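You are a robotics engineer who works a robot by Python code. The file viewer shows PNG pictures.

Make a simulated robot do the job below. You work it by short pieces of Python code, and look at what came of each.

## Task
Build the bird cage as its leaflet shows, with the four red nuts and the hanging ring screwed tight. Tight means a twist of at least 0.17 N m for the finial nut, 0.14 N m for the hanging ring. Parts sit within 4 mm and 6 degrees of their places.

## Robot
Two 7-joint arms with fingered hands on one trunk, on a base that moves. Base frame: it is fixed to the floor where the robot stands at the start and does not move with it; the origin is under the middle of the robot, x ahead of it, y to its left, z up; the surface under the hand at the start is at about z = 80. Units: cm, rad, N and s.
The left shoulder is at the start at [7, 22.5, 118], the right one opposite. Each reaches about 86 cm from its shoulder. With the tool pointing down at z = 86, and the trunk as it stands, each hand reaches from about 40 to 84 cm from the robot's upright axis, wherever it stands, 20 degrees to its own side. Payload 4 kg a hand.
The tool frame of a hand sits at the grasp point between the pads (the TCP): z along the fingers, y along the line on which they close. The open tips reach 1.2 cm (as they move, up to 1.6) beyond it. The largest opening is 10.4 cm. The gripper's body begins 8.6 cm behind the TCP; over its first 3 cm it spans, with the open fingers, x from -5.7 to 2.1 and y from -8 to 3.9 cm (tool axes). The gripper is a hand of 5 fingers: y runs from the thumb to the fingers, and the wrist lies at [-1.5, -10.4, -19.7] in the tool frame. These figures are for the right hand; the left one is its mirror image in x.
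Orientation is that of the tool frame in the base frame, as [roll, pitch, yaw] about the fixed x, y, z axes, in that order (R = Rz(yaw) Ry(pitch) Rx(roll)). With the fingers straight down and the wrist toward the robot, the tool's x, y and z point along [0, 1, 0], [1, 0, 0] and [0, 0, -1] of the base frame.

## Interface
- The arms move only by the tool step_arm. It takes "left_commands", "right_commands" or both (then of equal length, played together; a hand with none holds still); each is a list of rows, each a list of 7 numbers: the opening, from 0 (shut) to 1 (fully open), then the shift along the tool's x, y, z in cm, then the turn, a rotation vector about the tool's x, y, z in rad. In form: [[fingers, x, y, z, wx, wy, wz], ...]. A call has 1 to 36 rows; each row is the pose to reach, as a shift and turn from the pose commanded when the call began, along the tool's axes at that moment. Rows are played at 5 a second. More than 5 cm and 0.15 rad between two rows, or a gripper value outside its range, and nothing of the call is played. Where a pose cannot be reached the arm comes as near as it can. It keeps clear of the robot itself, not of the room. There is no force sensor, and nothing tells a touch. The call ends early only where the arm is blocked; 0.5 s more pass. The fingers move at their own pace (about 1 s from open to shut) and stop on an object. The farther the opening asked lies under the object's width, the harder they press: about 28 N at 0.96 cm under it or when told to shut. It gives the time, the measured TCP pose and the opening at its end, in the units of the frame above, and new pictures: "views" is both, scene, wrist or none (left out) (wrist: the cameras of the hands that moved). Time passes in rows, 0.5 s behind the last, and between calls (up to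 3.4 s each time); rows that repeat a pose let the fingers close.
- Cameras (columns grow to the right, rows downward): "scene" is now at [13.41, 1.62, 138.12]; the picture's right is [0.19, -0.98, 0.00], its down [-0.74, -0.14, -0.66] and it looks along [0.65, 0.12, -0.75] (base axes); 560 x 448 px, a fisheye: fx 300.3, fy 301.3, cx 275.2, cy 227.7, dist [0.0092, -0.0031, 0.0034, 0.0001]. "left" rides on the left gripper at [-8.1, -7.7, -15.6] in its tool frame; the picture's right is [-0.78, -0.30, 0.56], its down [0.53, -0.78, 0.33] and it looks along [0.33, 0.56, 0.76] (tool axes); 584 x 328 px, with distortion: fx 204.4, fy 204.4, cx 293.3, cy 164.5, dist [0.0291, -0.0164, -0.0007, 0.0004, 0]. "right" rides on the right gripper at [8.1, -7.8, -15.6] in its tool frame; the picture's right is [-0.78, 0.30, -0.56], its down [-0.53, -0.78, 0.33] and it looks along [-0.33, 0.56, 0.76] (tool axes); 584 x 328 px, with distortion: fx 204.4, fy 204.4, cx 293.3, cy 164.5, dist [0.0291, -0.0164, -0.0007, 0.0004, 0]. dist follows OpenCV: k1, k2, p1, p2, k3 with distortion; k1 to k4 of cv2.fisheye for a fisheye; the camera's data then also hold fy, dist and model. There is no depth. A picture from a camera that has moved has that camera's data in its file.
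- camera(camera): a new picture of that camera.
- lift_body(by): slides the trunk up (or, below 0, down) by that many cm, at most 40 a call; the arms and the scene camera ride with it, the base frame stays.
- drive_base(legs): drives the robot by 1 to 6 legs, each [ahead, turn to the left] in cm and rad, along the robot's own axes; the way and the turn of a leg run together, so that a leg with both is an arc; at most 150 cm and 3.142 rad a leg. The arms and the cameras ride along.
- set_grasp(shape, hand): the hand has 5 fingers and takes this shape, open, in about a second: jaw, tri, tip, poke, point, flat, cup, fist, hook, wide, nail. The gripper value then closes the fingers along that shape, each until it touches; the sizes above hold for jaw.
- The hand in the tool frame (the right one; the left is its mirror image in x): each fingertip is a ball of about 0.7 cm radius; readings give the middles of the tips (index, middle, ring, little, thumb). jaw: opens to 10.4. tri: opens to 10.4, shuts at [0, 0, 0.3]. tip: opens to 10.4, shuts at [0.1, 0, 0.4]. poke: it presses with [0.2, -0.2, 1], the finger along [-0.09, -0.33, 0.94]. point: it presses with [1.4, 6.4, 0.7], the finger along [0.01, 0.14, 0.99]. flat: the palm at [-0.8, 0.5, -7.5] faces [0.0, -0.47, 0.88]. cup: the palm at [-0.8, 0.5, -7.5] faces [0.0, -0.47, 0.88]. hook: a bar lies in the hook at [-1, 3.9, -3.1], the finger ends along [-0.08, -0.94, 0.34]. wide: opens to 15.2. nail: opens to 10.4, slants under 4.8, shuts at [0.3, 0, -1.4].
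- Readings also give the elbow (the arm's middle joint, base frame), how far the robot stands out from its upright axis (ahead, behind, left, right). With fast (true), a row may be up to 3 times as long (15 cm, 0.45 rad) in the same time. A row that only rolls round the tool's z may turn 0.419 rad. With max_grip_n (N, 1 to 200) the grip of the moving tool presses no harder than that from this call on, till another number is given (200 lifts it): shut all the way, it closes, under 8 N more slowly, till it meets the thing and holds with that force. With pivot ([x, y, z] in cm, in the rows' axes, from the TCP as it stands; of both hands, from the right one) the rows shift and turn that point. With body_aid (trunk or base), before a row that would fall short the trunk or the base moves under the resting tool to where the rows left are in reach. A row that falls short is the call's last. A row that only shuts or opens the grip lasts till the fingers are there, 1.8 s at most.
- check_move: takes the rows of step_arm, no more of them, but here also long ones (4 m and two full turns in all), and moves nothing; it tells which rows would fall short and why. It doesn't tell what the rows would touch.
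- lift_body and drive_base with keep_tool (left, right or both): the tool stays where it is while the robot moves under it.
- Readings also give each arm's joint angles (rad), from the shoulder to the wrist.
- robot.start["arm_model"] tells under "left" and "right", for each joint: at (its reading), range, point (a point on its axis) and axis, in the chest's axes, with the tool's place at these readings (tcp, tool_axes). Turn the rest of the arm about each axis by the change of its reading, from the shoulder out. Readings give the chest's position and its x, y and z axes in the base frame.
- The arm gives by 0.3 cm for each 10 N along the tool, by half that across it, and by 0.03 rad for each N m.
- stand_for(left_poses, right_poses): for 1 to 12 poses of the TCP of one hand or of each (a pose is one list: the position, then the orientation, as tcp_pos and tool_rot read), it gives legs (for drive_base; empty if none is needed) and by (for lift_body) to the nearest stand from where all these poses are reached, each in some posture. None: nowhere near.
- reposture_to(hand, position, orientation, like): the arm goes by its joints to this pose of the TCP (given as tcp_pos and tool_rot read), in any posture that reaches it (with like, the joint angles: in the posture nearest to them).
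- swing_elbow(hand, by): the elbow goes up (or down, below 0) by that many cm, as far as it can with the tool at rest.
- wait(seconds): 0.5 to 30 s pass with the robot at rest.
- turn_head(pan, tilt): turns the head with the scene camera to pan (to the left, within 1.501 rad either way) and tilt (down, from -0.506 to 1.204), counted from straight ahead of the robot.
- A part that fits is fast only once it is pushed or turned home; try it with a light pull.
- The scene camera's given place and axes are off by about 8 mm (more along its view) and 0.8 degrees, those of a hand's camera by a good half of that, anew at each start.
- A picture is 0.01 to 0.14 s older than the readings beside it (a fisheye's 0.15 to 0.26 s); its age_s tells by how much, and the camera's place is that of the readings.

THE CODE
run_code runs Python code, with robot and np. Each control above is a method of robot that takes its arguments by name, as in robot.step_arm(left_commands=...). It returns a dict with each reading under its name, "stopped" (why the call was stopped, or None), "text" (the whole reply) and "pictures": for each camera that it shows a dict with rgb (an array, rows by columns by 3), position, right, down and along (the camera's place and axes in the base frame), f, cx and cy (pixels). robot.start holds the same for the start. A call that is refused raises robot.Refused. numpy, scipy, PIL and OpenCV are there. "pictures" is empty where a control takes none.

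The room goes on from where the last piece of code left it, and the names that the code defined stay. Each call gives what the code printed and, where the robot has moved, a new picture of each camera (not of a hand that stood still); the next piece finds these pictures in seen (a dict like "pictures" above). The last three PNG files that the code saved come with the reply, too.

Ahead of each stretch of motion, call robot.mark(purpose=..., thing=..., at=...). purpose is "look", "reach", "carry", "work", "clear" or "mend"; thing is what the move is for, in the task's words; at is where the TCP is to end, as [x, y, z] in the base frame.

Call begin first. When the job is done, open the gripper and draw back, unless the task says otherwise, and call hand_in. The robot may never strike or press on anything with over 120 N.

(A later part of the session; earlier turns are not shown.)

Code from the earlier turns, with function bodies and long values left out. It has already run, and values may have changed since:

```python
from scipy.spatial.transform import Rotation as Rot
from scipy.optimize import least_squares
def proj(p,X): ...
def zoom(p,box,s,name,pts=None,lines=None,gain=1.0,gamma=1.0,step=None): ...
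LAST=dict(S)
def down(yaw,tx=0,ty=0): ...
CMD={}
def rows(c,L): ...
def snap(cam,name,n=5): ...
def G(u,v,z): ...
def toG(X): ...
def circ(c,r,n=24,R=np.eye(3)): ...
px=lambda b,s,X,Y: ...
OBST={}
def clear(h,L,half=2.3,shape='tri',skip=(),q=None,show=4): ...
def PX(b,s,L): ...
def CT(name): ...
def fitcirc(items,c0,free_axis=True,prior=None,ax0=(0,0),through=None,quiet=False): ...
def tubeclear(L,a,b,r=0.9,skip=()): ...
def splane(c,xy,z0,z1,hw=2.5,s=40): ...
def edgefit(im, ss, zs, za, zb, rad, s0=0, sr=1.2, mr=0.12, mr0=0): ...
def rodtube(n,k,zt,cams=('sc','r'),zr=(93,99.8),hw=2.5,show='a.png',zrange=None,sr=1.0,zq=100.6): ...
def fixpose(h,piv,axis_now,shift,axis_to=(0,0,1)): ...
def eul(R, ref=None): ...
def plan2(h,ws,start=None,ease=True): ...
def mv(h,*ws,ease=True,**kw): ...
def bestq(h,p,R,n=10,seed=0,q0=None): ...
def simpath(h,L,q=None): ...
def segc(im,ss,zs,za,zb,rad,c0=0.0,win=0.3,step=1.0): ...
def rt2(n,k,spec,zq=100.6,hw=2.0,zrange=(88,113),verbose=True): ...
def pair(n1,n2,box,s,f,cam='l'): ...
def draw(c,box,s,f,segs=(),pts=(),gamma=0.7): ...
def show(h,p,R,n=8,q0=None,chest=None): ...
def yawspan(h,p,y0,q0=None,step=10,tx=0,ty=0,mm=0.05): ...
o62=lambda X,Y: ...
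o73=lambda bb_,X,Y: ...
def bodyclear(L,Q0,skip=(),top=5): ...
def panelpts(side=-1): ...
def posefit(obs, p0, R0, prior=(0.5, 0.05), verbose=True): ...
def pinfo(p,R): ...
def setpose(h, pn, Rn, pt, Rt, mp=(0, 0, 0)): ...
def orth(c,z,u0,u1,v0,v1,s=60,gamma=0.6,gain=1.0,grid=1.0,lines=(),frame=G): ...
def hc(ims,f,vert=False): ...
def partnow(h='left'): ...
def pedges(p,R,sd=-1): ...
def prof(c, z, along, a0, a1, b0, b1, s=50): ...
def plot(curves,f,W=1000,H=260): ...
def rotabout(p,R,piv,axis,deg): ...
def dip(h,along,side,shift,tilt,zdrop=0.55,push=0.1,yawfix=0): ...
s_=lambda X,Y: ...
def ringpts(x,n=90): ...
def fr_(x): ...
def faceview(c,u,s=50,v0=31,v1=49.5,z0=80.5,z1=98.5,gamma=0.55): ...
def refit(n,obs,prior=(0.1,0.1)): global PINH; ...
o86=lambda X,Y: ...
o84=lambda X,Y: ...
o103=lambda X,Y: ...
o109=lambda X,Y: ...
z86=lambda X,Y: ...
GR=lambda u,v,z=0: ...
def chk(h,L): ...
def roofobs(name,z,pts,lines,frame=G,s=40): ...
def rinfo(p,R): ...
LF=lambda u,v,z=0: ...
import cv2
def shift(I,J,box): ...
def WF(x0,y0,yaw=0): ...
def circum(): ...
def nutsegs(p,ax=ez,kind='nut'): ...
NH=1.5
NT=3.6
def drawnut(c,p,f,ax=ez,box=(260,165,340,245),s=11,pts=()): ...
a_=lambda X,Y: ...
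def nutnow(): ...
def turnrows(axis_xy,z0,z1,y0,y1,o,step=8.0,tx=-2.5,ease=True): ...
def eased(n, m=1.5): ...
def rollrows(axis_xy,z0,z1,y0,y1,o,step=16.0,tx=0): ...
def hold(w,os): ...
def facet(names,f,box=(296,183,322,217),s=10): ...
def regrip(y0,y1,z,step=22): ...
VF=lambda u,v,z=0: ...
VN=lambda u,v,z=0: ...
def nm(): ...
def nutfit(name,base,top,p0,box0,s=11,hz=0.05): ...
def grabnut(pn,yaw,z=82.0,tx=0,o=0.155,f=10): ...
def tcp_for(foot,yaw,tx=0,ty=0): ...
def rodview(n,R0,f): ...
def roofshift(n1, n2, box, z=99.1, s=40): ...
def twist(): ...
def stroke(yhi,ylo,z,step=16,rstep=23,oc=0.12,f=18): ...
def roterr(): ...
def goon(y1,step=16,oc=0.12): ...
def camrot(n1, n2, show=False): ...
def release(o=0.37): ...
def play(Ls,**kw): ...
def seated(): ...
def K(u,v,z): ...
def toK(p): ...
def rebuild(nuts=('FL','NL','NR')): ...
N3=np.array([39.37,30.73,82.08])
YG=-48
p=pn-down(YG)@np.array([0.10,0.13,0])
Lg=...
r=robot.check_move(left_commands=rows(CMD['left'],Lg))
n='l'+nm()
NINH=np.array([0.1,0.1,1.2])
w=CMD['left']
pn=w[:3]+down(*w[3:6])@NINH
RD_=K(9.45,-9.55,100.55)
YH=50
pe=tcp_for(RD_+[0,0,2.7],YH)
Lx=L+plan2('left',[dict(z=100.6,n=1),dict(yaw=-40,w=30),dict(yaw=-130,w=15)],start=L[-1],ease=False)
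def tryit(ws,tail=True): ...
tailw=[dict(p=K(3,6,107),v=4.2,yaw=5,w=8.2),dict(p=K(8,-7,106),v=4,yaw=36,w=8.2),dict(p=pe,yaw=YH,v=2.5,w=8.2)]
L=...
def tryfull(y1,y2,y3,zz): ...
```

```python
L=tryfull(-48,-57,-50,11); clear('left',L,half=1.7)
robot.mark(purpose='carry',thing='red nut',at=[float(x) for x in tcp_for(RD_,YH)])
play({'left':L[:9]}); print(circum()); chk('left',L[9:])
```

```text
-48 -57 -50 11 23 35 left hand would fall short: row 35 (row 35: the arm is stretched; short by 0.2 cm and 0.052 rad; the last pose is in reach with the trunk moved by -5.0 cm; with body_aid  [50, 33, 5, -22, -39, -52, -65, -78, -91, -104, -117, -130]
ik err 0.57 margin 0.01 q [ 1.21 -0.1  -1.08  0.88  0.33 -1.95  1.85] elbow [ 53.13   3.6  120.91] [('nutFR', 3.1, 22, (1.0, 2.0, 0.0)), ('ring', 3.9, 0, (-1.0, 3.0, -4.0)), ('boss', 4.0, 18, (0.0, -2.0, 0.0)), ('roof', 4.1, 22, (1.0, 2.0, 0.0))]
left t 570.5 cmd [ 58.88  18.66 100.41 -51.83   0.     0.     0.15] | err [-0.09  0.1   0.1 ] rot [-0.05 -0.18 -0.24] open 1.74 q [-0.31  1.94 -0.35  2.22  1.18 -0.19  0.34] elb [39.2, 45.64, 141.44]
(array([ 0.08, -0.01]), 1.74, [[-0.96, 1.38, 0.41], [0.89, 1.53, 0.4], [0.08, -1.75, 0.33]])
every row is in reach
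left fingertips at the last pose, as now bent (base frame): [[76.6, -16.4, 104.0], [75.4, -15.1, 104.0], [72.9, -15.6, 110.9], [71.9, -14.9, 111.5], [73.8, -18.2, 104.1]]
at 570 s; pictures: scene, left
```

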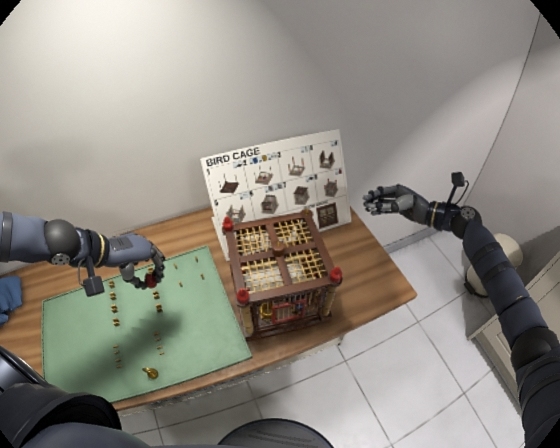

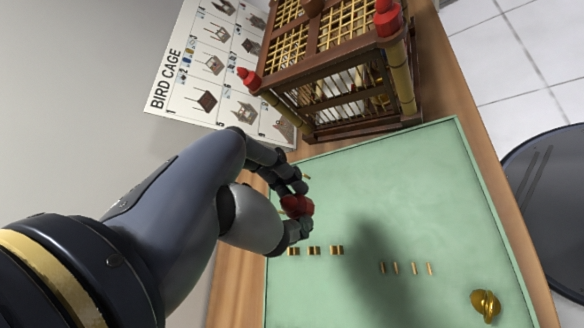

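```python
import inspect
print(CMD, len(L))
for r in L[8:]: print(np.round(r,2))
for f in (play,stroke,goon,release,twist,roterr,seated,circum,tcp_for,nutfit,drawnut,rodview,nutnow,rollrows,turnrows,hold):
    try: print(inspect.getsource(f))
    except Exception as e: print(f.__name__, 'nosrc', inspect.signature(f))
```

```text
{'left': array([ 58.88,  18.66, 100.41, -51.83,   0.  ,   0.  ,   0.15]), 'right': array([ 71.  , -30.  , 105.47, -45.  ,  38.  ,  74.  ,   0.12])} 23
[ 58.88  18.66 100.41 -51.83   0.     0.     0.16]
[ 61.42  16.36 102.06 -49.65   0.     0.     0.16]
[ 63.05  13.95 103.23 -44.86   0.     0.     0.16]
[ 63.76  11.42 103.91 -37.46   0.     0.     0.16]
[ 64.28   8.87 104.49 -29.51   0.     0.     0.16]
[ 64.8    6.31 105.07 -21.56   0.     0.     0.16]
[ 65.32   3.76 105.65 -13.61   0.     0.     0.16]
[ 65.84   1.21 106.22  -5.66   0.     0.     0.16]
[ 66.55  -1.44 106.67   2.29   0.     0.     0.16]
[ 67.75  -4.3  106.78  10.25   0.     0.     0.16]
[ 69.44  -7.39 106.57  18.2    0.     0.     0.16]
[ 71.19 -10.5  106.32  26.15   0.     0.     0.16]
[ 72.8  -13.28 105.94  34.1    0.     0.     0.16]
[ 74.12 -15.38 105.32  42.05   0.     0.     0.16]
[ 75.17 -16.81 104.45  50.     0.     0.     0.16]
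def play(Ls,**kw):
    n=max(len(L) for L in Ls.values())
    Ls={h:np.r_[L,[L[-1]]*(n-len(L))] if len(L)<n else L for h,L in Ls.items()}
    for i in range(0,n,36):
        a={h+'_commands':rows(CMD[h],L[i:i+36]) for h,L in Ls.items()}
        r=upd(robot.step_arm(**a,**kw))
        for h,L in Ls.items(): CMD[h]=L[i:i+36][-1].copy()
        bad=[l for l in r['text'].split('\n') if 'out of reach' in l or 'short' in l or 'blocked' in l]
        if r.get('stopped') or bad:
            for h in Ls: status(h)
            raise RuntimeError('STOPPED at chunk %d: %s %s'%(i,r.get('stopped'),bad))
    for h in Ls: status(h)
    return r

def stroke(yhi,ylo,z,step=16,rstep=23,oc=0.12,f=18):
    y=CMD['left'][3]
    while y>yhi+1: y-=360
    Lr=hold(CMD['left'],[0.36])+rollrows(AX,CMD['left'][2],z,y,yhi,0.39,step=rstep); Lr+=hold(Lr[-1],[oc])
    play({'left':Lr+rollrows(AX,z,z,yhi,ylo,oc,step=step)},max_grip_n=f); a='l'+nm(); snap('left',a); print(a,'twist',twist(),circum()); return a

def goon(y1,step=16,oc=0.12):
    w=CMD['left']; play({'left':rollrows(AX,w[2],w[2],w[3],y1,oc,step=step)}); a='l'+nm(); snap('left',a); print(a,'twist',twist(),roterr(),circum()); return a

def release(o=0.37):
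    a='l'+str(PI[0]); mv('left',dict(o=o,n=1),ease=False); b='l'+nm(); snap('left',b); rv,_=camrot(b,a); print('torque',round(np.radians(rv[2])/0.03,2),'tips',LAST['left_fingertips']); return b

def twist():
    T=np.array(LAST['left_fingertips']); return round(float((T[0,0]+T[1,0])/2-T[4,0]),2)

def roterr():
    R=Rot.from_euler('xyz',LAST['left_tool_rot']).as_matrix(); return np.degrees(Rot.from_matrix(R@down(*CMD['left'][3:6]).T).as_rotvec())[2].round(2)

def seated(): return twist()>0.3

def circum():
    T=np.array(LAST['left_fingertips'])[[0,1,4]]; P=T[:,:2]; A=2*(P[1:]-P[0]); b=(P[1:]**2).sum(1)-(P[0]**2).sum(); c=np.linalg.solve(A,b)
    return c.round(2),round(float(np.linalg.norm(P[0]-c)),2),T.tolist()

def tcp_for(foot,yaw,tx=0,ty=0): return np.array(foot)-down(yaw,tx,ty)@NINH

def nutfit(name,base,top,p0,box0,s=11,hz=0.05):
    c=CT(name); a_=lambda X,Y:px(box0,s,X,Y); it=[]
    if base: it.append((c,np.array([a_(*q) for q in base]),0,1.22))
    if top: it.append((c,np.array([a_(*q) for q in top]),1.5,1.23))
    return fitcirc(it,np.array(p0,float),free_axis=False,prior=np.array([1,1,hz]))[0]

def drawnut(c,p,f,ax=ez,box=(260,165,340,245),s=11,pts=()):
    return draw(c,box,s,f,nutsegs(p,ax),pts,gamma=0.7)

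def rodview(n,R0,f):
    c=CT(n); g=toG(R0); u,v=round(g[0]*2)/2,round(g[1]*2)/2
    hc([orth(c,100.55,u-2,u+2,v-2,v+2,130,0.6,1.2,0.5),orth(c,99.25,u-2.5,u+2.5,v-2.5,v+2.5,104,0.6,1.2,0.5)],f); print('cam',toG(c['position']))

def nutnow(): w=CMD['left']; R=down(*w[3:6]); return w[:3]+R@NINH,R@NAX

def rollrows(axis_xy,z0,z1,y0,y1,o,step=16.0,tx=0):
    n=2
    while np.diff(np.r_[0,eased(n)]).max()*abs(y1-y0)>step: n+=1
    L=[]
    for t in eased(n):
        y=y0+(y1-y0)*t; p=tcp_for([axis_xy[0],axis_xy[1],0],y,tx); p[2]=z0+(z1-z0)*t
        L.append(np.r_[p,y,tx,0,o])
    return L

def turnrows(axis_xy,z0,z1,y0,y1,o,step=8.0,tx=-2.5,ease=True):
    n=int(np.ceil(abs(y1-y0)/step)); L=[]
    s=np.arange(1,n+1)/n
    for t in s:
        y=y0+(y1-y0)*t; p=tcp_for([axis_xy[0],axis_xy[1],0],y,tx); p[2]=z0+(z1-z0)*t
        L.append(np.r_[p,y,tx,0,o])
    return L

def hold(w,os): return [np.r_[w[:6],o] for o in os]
at 570 s; pictures: none, as the robot has not moved
```

```python
robot.mark(purpose='carry',thing='red nut',at=[75.17,-16.81,104.45])
play({'left':L[9:]})
a='l'+nm(); snap('left',a); print(a, circum(), LAST['left_joints'] if 'left_joints' in LAST else LAST.keys())
print(NINH,RD_)
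p,ax=nutnow(); print(p,ax)
drawnut(CT(a),p,'d1.png',pts=[RD_])
rodview(a,RD_,'d2.png')
```

```text
left t 577.0 cmd [ 75.17 -16.81 104.45  50.     0.     0.     0.15] | err [-0.15 -0.13  0.03] rot [ 0.43  0.01 -0.14] open 1.76 q [ 1.44 -0.05 -1.59  0.88  0.92 -1.81  2.06] elb [55.2, 4.62, 127.45]
l194 (array([ 0.14, -0.19]), 1.77, [[-0.81, 1.3, 0.42], [0.84, 1.43, 0.41], [0.01, -1.95, 0.24]]) dict_keys(['stopped', 'text', 'time_s', 'left_tcp_pos', 'left_tool_rot', 'left_opening', 'left_shape', 'left_fingertips', 'left_joint angles', 'left_elbow', 'right_tcp_pos', 'right_tool_rot', 'right_opening', 'right_shape', 'right_fingertips', 'right_joint angles', 'right_elbow', 'trunk travel left (down, up)', 'robot x, y, heading', 'stands out', 'chest position', 'chest axes', 'head pan, tilt', 'pictures', 'arm_model', "left joints allow a turn about the tool's z of", "right joints allow a turn about the tool's z of", 'left hand out of reach, approached as far as the arm can'])
[0.1 0.1 1.2] [ 75.16 -16.67 100.55]
[ 75.16 -16.67 103.25] [0. 0. 1.]
Traceback (most recent call last):
  File "code234", line 9, in drawnut
    return draw(c,box,s,f,nutsegs(p,ax),pts,gamma=0.7)
  File "code138", line 9, in draw
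    q=T(p[0])[0]; D.ellipse([q[0]-2,q[1]-2,q[0]+2,q[1]+2],outline='cyan'); D.text((q[0]+4,q[1]-12),p[1],fill='cyan')
      ~^^^^^^
  File "code138", line 3, in <lambda>
    T=lambda X:(proj(c,np.atleast_2d(np.array(X,float)))+0.5-np.array(box[:2]))*s
                ~~~~^^^^^^^^^^^^^^^^^^^^^^^^^^^^^^^^^^^^
  File "code2", line 19, in proj
    c=(X.reshape(-1,3)-p['position'])@camR(p)
       ~~~~~~~~~^^^^^^
ValueError: cannot reshape array of size 1 into shape (3)
at 577 s; pictures: scene, left
```

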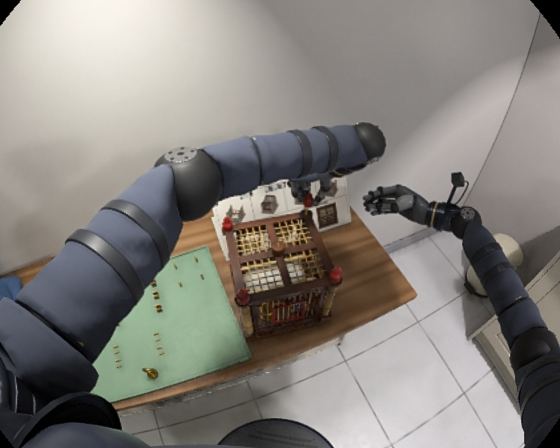

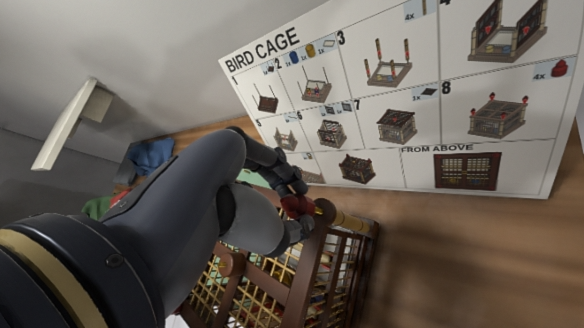

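```python
drawnut(CT(a),p,'d1.png',pts=[(RD_,'rod')])
rodview(a,RD_,'d2.png'); print(toG(RD_))
draw(CT(a),(260,165,340,245),11,'d3.png',[],[],gamma=0.6)
```

```text
cam [  5.9  -19.14 120.19]
[  8.44  -8.24 100.55]
at 577 s; pictures: d1.png, d2.png, d3.png
```

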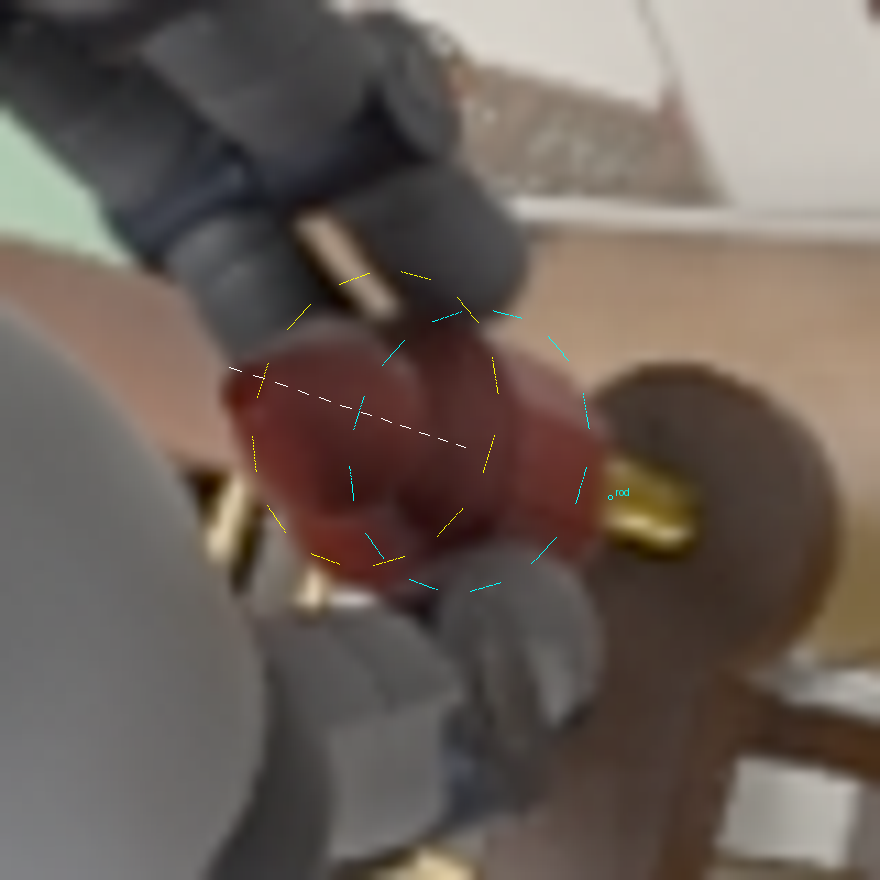

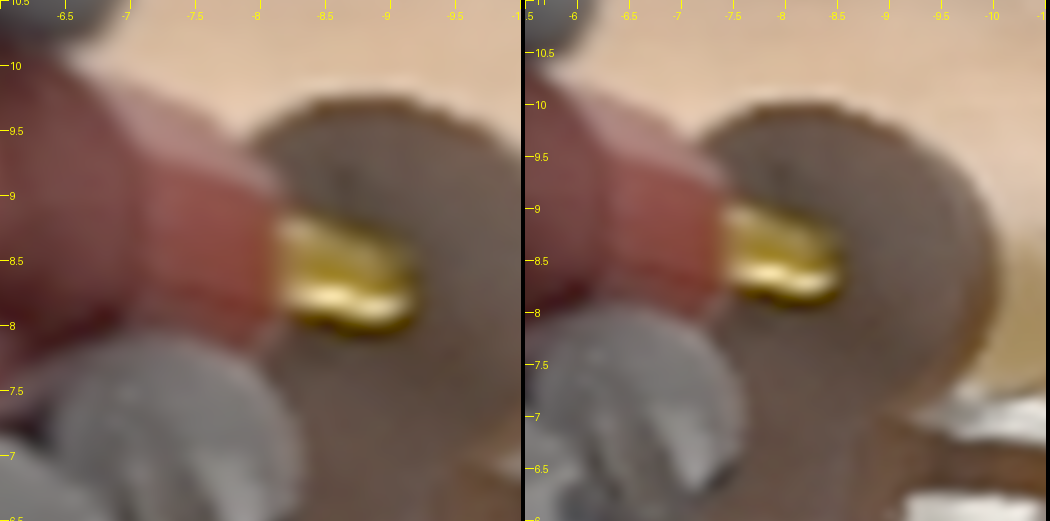

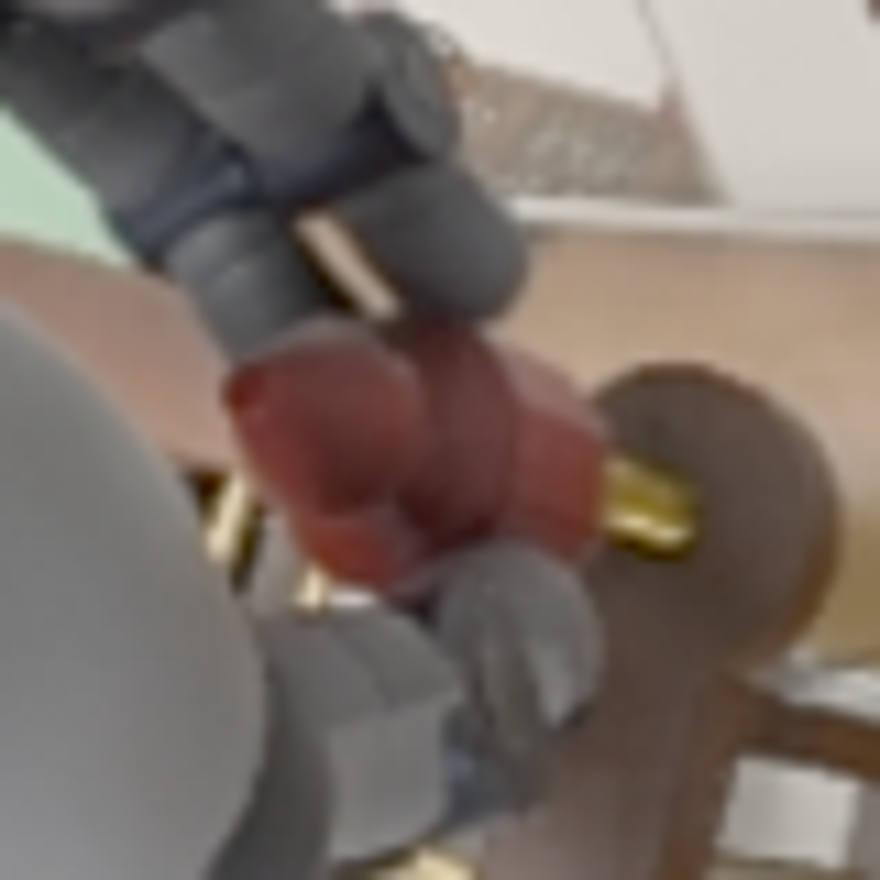

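```python
c=CT(a)
Rm=Rot.from_euler('xyz',LAST['left_tool_rot']).as_matrix(); tp=np.array(LAST['left_tcp_pos'])
base=[(555,375),(585,402),(608,437),(605,535),(590,560)]
top=[(505,357),(517,410),(513,480),(497,530),(360,585),(320,562),(290,520)]
for z in (1.2,1.3,1.4,1.5,1.6):
    p0=tp+Rm@np.array([0.1,0,z])
    pf=nutfit(a,base,top,p0,(260,165),hz=0.01)
    print(z,pf.round(2),(Rm.T@(pf-tp)).round(2))
```

```text
fit [ 75.02 -17.02 103.28] axis [  0.   0. 100.] rms 0.6452869244706412
1.2 [ 75.02 -17.02 103.28] [-0.06 -0.06  1.2 ]
fit [ 75.01 -16.96 103.18] axis [  0.   0. 100.] rms 0.6075500175127362
1.3 [ 75.01 -16.96 103.18] [-0.01 -0.03  1.3 ]
fit [ 75.   -16.9  103.08] axis [  0.   0. 100.] rms 0.5720950374020207
1.4 [ 75.   -16.9  103.08] [0.03 0.01 1.4 ]
fit [ 74.99 -16.85 102.98] axis [  0.   0. 100.] rms 0.5393539113089733
1.5 [ 74.99 -16.85 102.98] [0.08 0.04 1.5 ]
fit [ 74.97 -16.79 102.88] axis [  0.   0. 100.] rms 0.5094670222505063
1.6 [ 74.97 -16.79 102.88] [0.12 0.08 1.6 ]
at 577 s; pictures: none, as the robot has not moved
```

```python
pf=np.array([74.99,-16.87,103.03])
drawnut(c,pf,'d1.png',pts=[(RD_,'rod')])
print(NT,NH)
# free-axis fit with tip
uvt=px((260,165),11,230,397)
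def f(x):
    R=Rot.from_euler('xy',x[3:5],degrees=True).as_matrix(); r=[]
    for uv,h,rad in ((base,0,1.22),(top,1.5,1.23)):
        Q=proj(c,circ(x[:3]+R[:,2]*h,rad,180,R)); a_,b_=Q[:-1],Q[1:]
        for q in uv:
            u=np.array(px((260,165),11,*q)); d=b_-a_; t=np.clip(((u-a_)*d).sum(1)/(d*d).sum(1),0,1); e=u-a_-t[:,None]*d; j=np.argmin((e*e).sum(1))
            r.append((d[j,0]*e[j,1]-d[j,1]*e[j,0])/np.linalg.norm(d[j])/.4)
    r+=list((proj(c,np.atleast_2d(x[:3]+R[:,2]*3.8))[0]-uvt)/.5)
    g=Rm.T@(x[:3]+R[:,2]*1.1-tp); r+=[(g[0]-0.1)/.1,(g[1]+0.05)/.1]
    return np.array(r)
s=least_squares(f,np.r_[pf,0,0]); print(s.x,np.sqrt(np.mean(s.fun**2)),Rm.T@(s.x[:3]-tp))
Rn=Rot.from_euler('xy',s.x[3:5],degrees=True).as_matrix()
drawnut(c,s.x[:3],'d2.png',ax=Rn[:,2],pts=[(RD_,'rod')])
```

```text
3.6 1.5
[ 74.91 -16.74 102.65  -2.53   1.2 ] 1.1934506696343714 [0.21 0.07 1.83]
at 577 s; pictures: d1.png, d2.png
```

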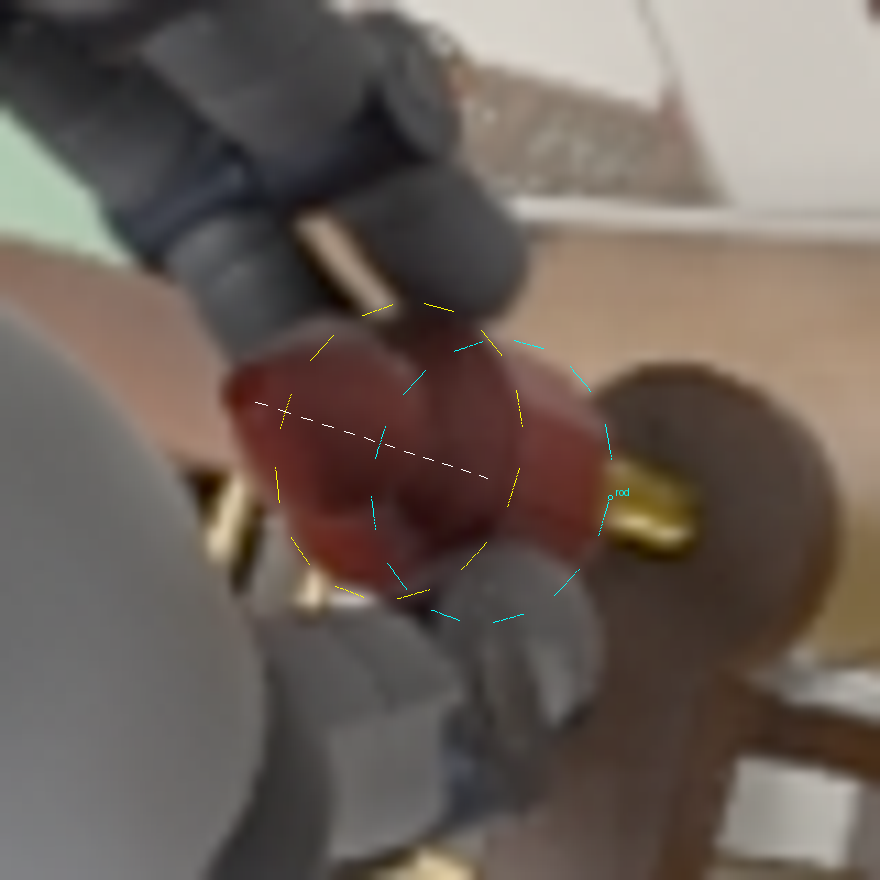

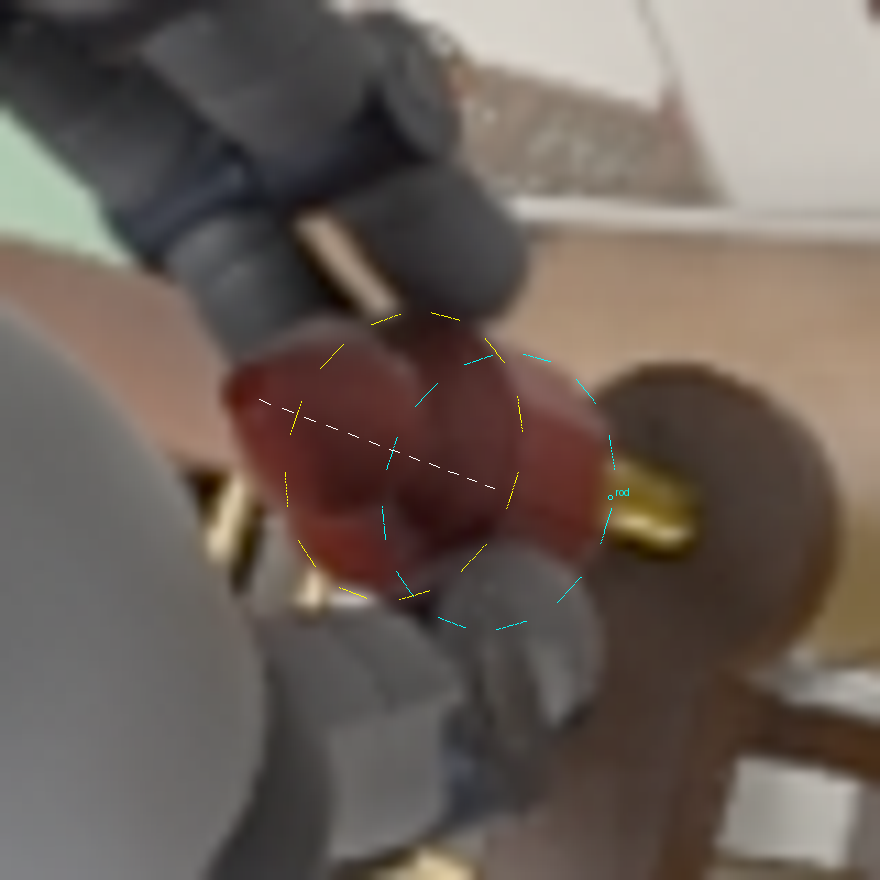

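```python
foot=np.array([74.99,-16.85,102.98]); RD_=G(8.49,-8.24,100.55); print(RD_)
d=RD_+[0,0,0.4]-foot; print(d)
NINH=np.array([0.08,0.04,1.5])
a0=a
w=CMD['left'].copy(); t=w.copy(); t[:3]+=d
L=np.array([w+(t-w)*s for s in (0.45,0.8,0.95,1.0)]); L[:,0]=t[0]; L[:,1]=t[1]
robot.mark(purpose='carry',thing='red nut',at=list(t[:3].round(2)))
play({'left':L})
a='l'+nm(); snap('left',a); print(a,circum())
Rm=Rot.from_euler('xyz',LAST['left_tool_rot']).as_matrix(); tp=np.array(LAST['left_tcp_pos'])
pf=tp+Rm@NINH; print(pf,RD_)
drawnut(CT(a),pf,'d1.png',pts=[(RD_,'rod')])
rodview(a,RD_,'d2.png')
```

```text
[ 75.21 -16.66 100.55]
[ 0.22  0.19 -2.03]
left t 578.0 cmd [ 75.39 -16.63 102.42  50.     0.     0.     0.15] | err [ 0.02 -0.06 -0.1 ] rot [ 0.5   0.1  -0.14] open 1.8 q [ 1.41 -0.05 -1.6   0.85  0.9  -1.77  2.06] elb [55.11, 4.1, 126.39]
l195 (array([ 0.14, -0.19]), 1.77, [[-0.81, 1.3, 0.42], [0.84, 1.43, 0.41], [0.01, -1.95, 0.24]])
[ 75.37 -16.59 100.82] [ 75.21 -16.66 100.55]
cam [  6.17 -19.03 118.16]
at 578 s; pictures: scene, left, d1.png, d2.png
```

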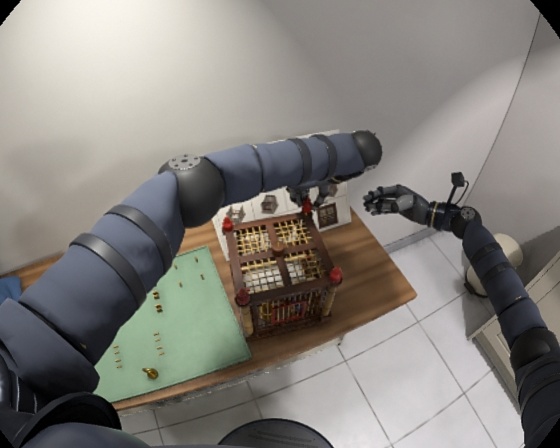

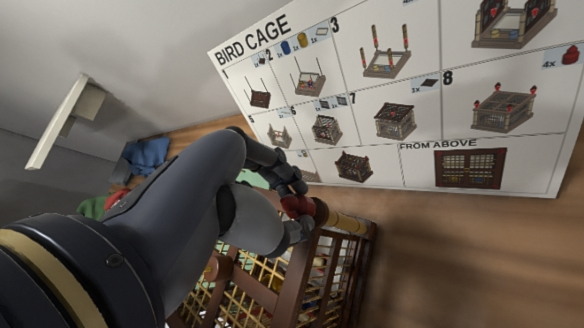

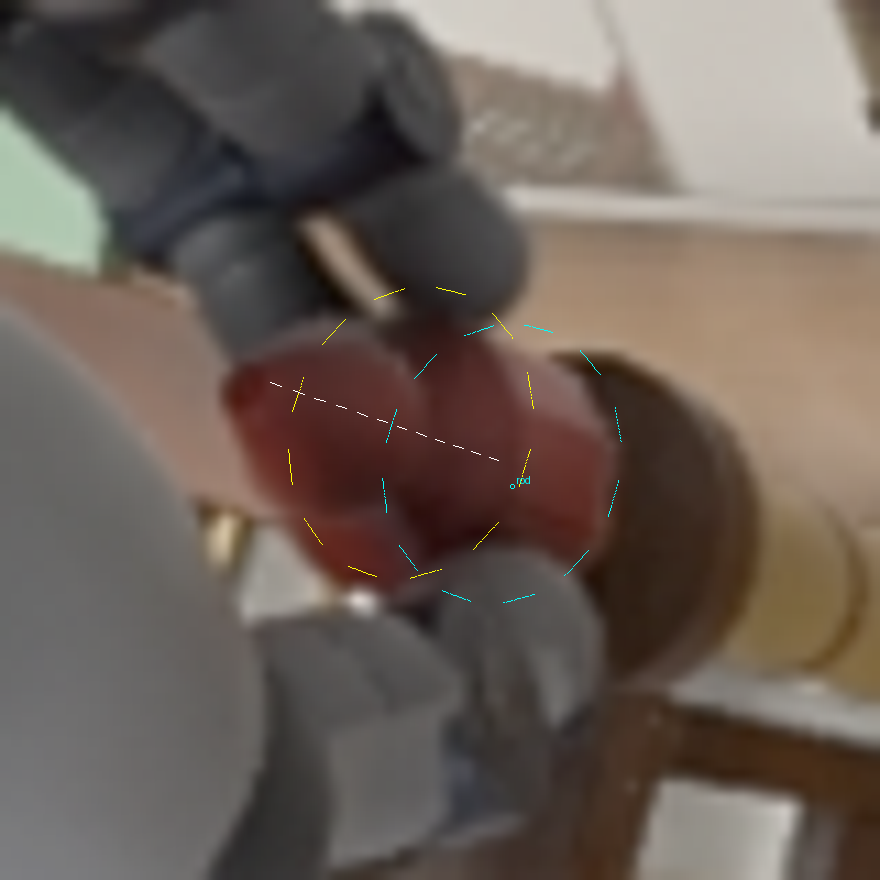

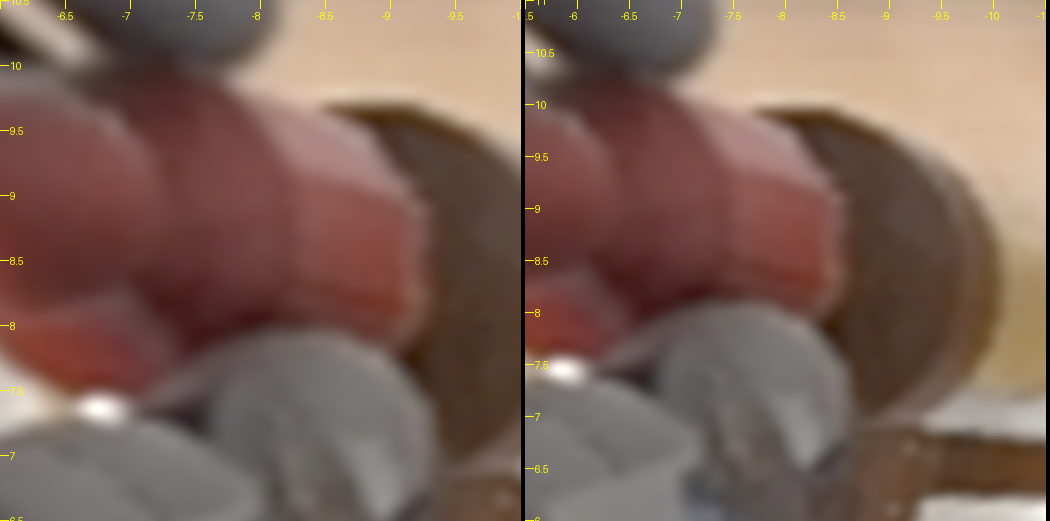

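```python
pf=nutfit(a,base,top,pf,(260,165),hz=0.01); print(toG(pf))
try: print(roofshift(a0,a,(1,7,-9,-3),99.25))
except Exception as e: print(e)
hc([orth(CT(n),99.25,0,11,-11,0,50,0.6,1.2,1) for n in (a0,a)],'d1.png')
```

```text
fit [ 75.19 -16.58 100.82] axis [  0.   0. 100.] rms 0.5012980487704374
[  8.5   -8.16 100.82]
[-0.1  -0.05  0.69]
at 578 s; pictures: d1.png
```

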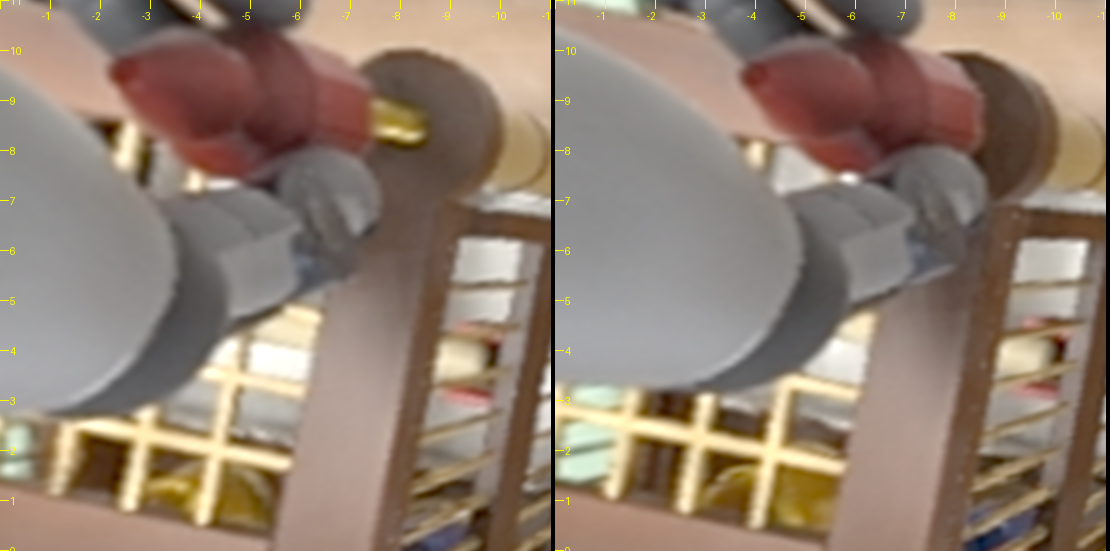

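```python
d=G(8.42,-8.26,0)-G(8.5,-8.16,0); print(d)
w=CMD['left'].copy(); w[:2]+=d[:2]
L=[]
for dz in (0.08,0.28,0.5,0.72,0.9):
    x=w.copy(); x[2]-=dz; L.append(x)
robot.mark(purpose='carry',thing='red nut',at=list(L[-1][:3].round(2)))
play({'left':np.array(L)})
a1=a; a='l'+nm(); snap('left',a); print(a,circum())
hc([zoom(CT(n)['rgb'],(260,165,340,245),6) if False else draw(CT(n),(260,165,340,245),6,None,[],[],gamma=0.6) for n in (a1,a)],'d1.png') if False else None
draw(CT(a),(260,165,340,245),11,'d3.png',[],[],gamma=0.6)
```

```text
[-0.04 -0.12  0.  ]
left t 579.5 cmd [ 75.34 -16.75 101.52  50.     0.     0.     0.15] | err [-0.08 -0.18  0.46] rot [ 0.48 -0.1  -0.14] open 1.87 q [ 1.4  -0.06 -1.6   0.84  0.89 -1.77  2.06] elb [55.09, 3.78, 125.69]
l196 (array([ 0.05, -0.12]), 1.71, [[-0.89, 1.3, 0.27], [0.82, 1.4, 0.33], [-0.01, -1.83, 0.3]])
at 579 s; pictures: scene, left, d3.png
```

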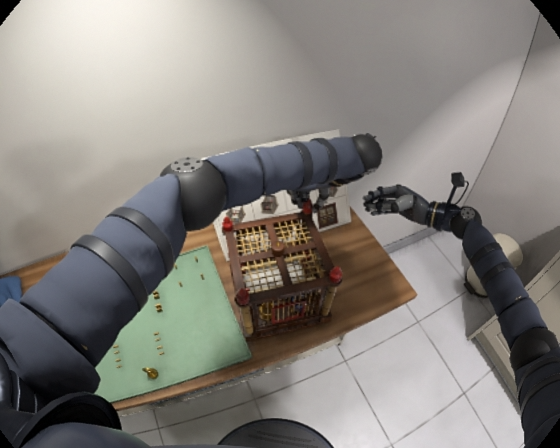

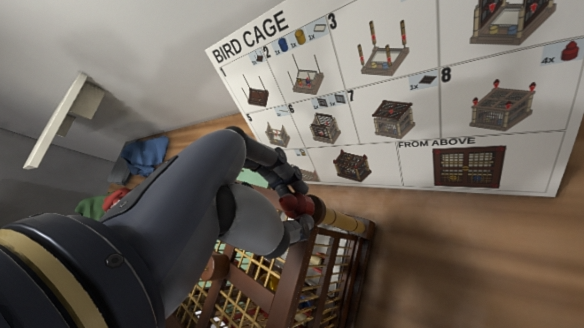

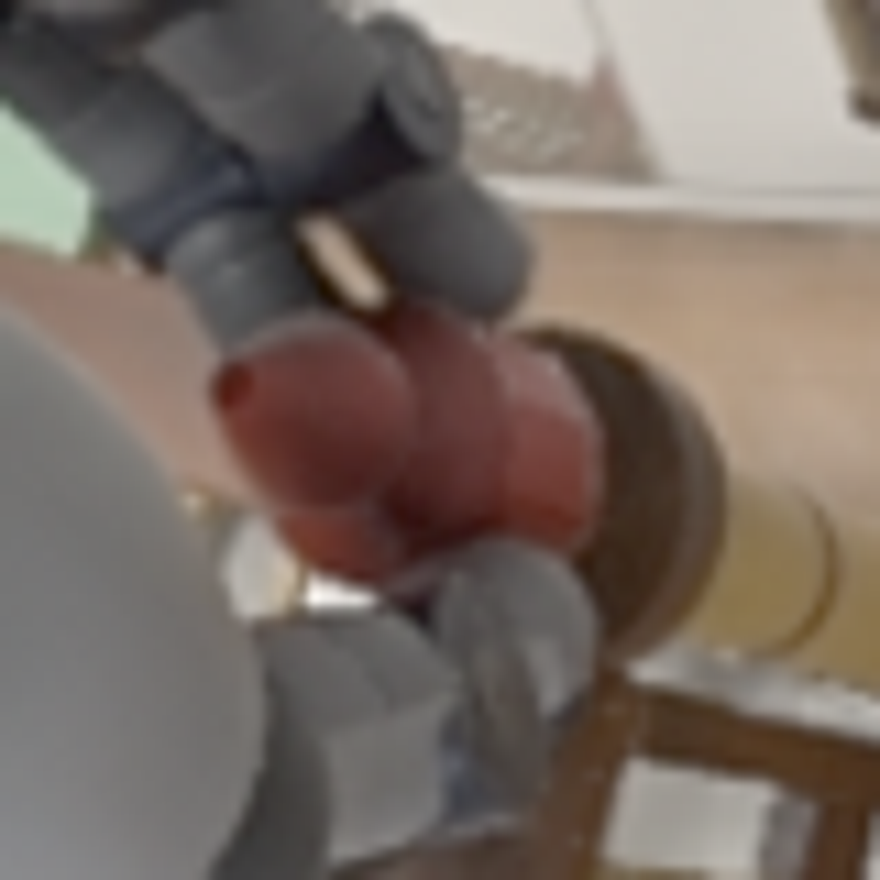

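```python
base2=[(520,337),(553,360),(578,395),(598,432),(602,470),(598,520),(580,550)]
top2=[(470,318),(497,352),(508,400),(507,460),(490,515),(360,580),(310,556),(280,515)]
for z in (100.4,100.55):
    pf=nutfit(a,base2,top2,[75.1,-16.7,z],(260,165),hz=0.005); print(toG(pf))
for n in (a1,a): print(n,roofshift(a0,n,(0.5,3,-8.5,-3),99.25),roofshift(a0,n,(1,6,-9.3,-6.5),99.25))
hc([orth(CT(n),99.25,6,11,-11,-6,100,0.6,1.2,0.5) for n in (a0,a1,a)],'d1.png')
drawnut(CT(a),pf,'d2.png',pts=[(RD_,'rod')])
```

```text
fit [ 75.23 -16.87 100.4 ] axis [  0.   0. 100.] rms 0.43031762479053415
[  8.44  -8.44 100.4 ]
fit [ 75.24 -16.95 100.55] axis [  0.   0. 100.] rms 0.4897551683380481
[  8.43  -8.53 100.55]
l195 [-0.05 -0.    0.86] [ 0.05 -0.08  0.89]
l196 [ 0.08 -0.3   0.84] [ 0.12 -0.3   0.84]
at 579 s; pictures: d1.png, d2.png
```

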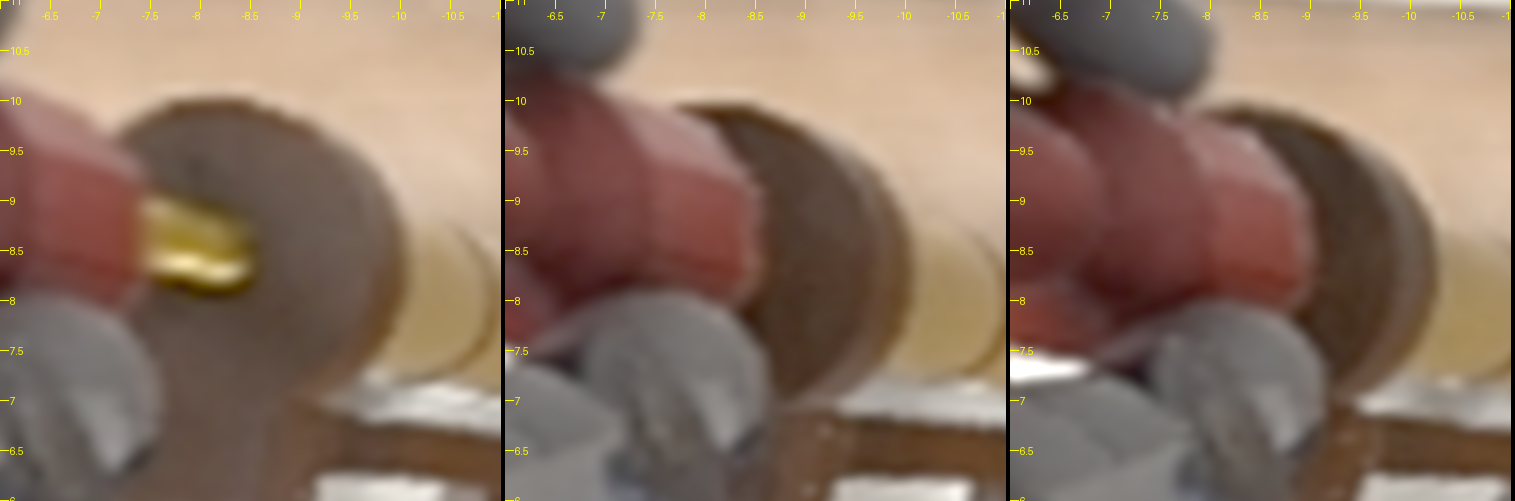

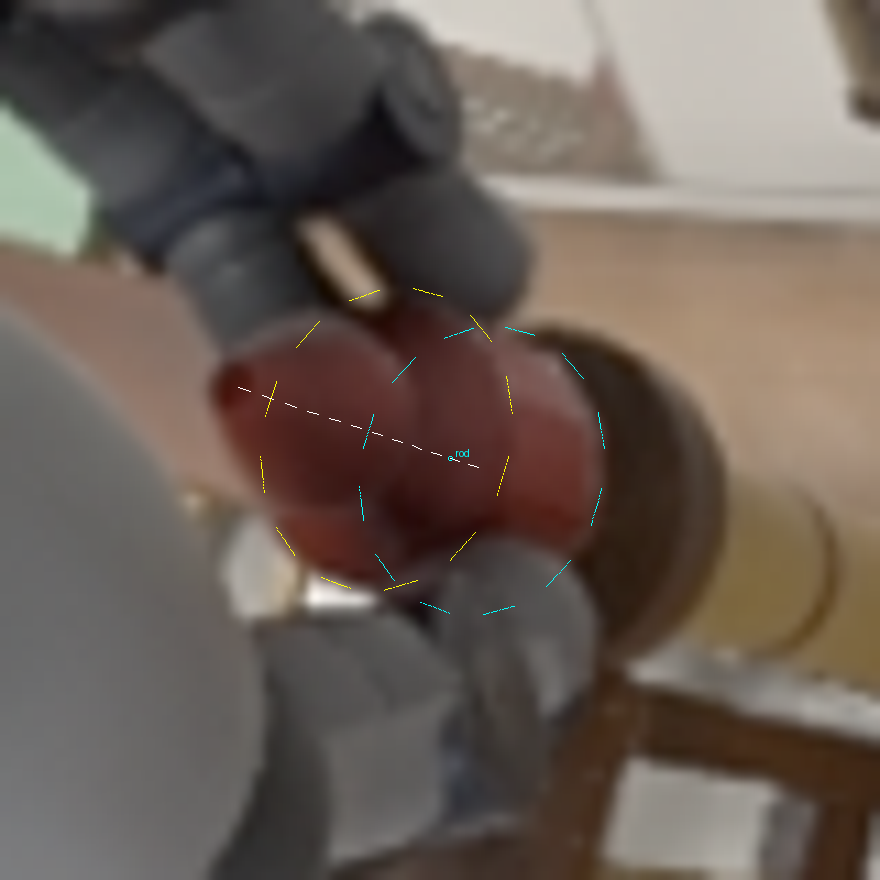

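```python
def CS(name,d):
    q=dict(CT(name)); q['position']=q['position']+np.array(d); return q
def shiftc(c1,c2,box,z=99.25,s=60):
    u0,u1,v0,v1=box; m=1.4
    a_=orth(c1,z,u0,u1,v0,v1,s).raw.mean(2).astype(np.float32); b_=orth(c2,z,u0-m/2,u1+m/2,v0-m/2,v1+m/2,s).raw.mean(2).astype(np.float32)
    r=cv2.matchTemplate(b_,a_,cv2.TM_CCOEFF_NORMED); y,x=np.unravel_index(r.argmax(),r.shape)
    return np.round([-(y-s*m/2)/s,-(x-s*m/2)/s,r.max()],2)
c0=CS(a0,[-0.1,-0.1,0]); c1=CS(a1,[0,-0.06,-0.05]); c2=CS(a,[-0.08,-0.15,0.44])
for cc in (c1,c2): print(shiftc(c0,cc,(0.5,3,-8.5,-3)),shiftc(c0,cc,(1,6,-9.3,-6.5)))
uv=lambda P:np.array([px((260,165),11,*q) for q in P])
for cc,b_,t_,z in ((c0,base,top,102.98),(c1,base,top,100.85),(c2,base2,top2,100.55)):
    pf=fitcirc([(cc,uv(b_),0,1.22),(cc,uv(t_),1.5,1.23)],np.array([75.1,-16.7,z]),free_axis=False,prior=np.array([1,1,0.005]))[0]; print(toG(pf))
hc([orth(cc,99.25,6,11,-11,-6,100,0.5,1.4,0.5) for cc in (c0,c1,c2)],'d1.png')
```

```text
[ 0.07 -0.03  0.84] [ 0.15 -0.1   0.89]
[-0.02 -0.    0.84] [ 0.05 -0.12  0.83]
fit [ 74.89 -16.95 102.98] axis [  0.   0. 100.] rms 0.5403016596961642
[  8.09  -8.4  102.98]
fit [ 75.2  -16.69 100.85] axis [  0.   0. 100.] rms 0.5241887371321913
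[  8.47  -8.26 100.85]
fit [ 75.13 -16.84 100.55] axis [  0.   0. 100.] rms 0.34316469665382465
[  8.35  -8.39 100.55]
at 579 s; pictures: d1.png
```

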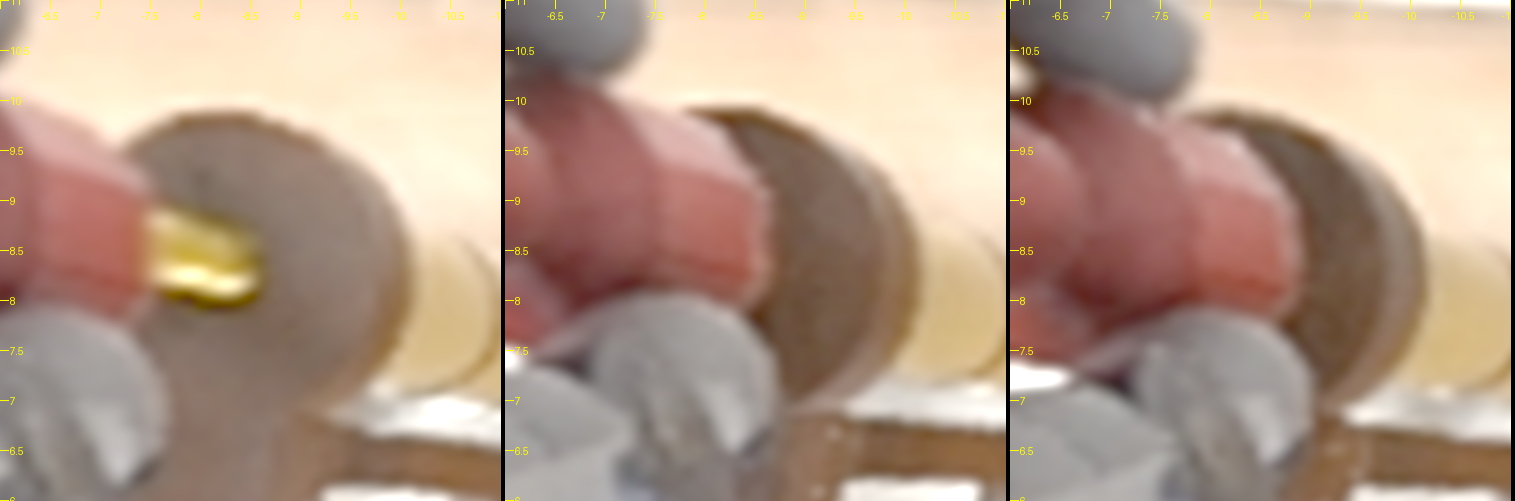

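```python
d=G(0.09,0.17,0)-G(0,0,0); print(d)
w=CMD['left'].copy(); L=[]
for dz,s in ((0.42,0.3),(0.42,1.0),(0.3,1.0),(0.12,1.0),(-0.05,1.0)):
    x=w.copy(); x[2]+=dz; x[:2]+=d[:2]*s; L.append(x)
robot.mark(purpose='mend',thing='red nut',at=list(L[-1][:3].round(2)))
play({'left':np.array(L)})
a2=a; a='l'+nm(); snap('left',a); print(a,circum())
draw(CT(a),(260,165,340,245),11,'d3.png',[],[],gamma=0.6)
```

```text
[0.03 0.19 0.  ]
left t 580.8 cmd [ 75.37 -16.56 101.47  50.     0.     0.     0.15] | err [-0.13 -0.07  0.  ] rot [ 0.43  0.01 -0.14] open 1.78 q [ 1.39 -0.06 -1.6   0.84  0.88 -1.76  2.07] elb [54.84, 3.93, 125.45]
l197 (array([ 0.08, -0.14]), 1.7, [[-0.84, 1.3, 0.39], [0.89, 1.36, 0.4], [0.02, -1.84, 0.34]])
at 581 s; pictures: scene, left, d3.png
```

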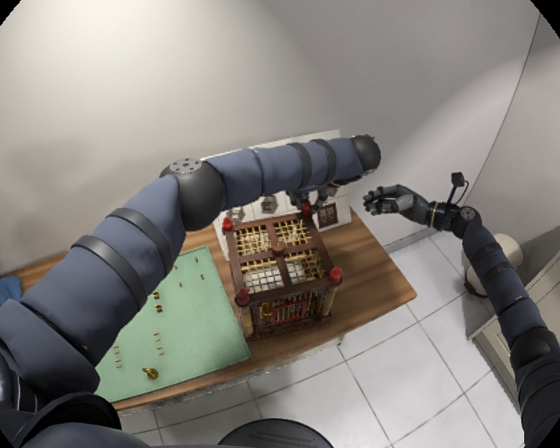

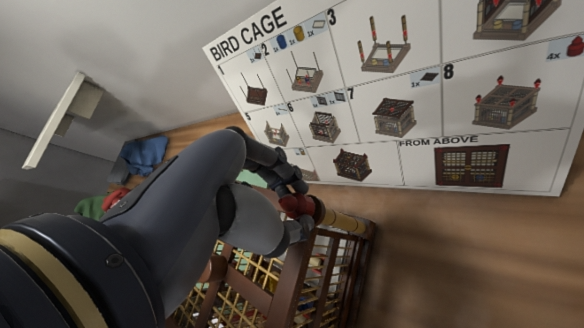

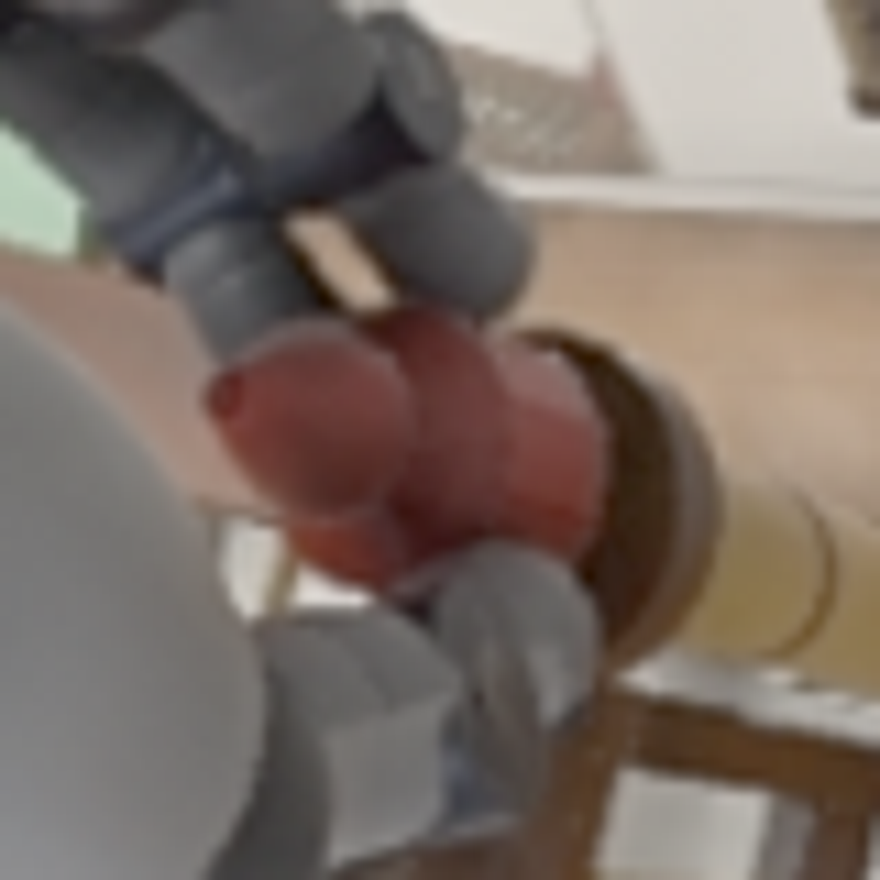

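```python
base3=[(520,340),(555,360),(582,395),(603,435),(608,475),(600,525),(583,555)]
top3=[(470,320),(497,355),(508,405),(507,465),(490,520),(360,585),(315,562),(285,520)]
pf=nutfit(a,base3,top3,[75.3,-16.5,101.47-1.42],(260,165),hz=0.005)
w=CMD['left']; NINH=down(*w[3:6]).T@(pf-w[:3]); print(NINH,toG(pf))
NINH=np.array([0.1,0.08,1.42]); AX=(w[:3]+down(*w[3:6])@NINH)[:2]; print(AX,toK(np.r_[AX,0]))
L1=[np.r_[w[:2],w[2]-dz,w[3:]] for dz in (0.2,0.38)]
L2=rollrows(AX,w[2]-0.38,w[2]-0.55,50,-115,w[6],step=11)
L=np.array(L1+L2); print(len(L)); print(chk('left',L)); print(clear('left',L,1.9,'tri') if False else '')
```

```text
fit [ 75.22 -16.54 100.05] axis [  0.   0. 100.] rms 0.3512582455396988
[ 0.13 -0.08  1.42] [  8.54  -8.13 100.05]
[ 75.35 -16.43] [ 9.67 -9.34  0.  ]
19
every row is in reach
left fingertips at the last pose, as now bent (base frame): [[73.8, -17.1, 100.5], [75.4, -18.0, 100.5], [77.7, -17.0, 107.2], [78.7, -17.4, 107.8], [76.0, -14.6, 100.6]]
None
at 581 s; pictures: scene
```

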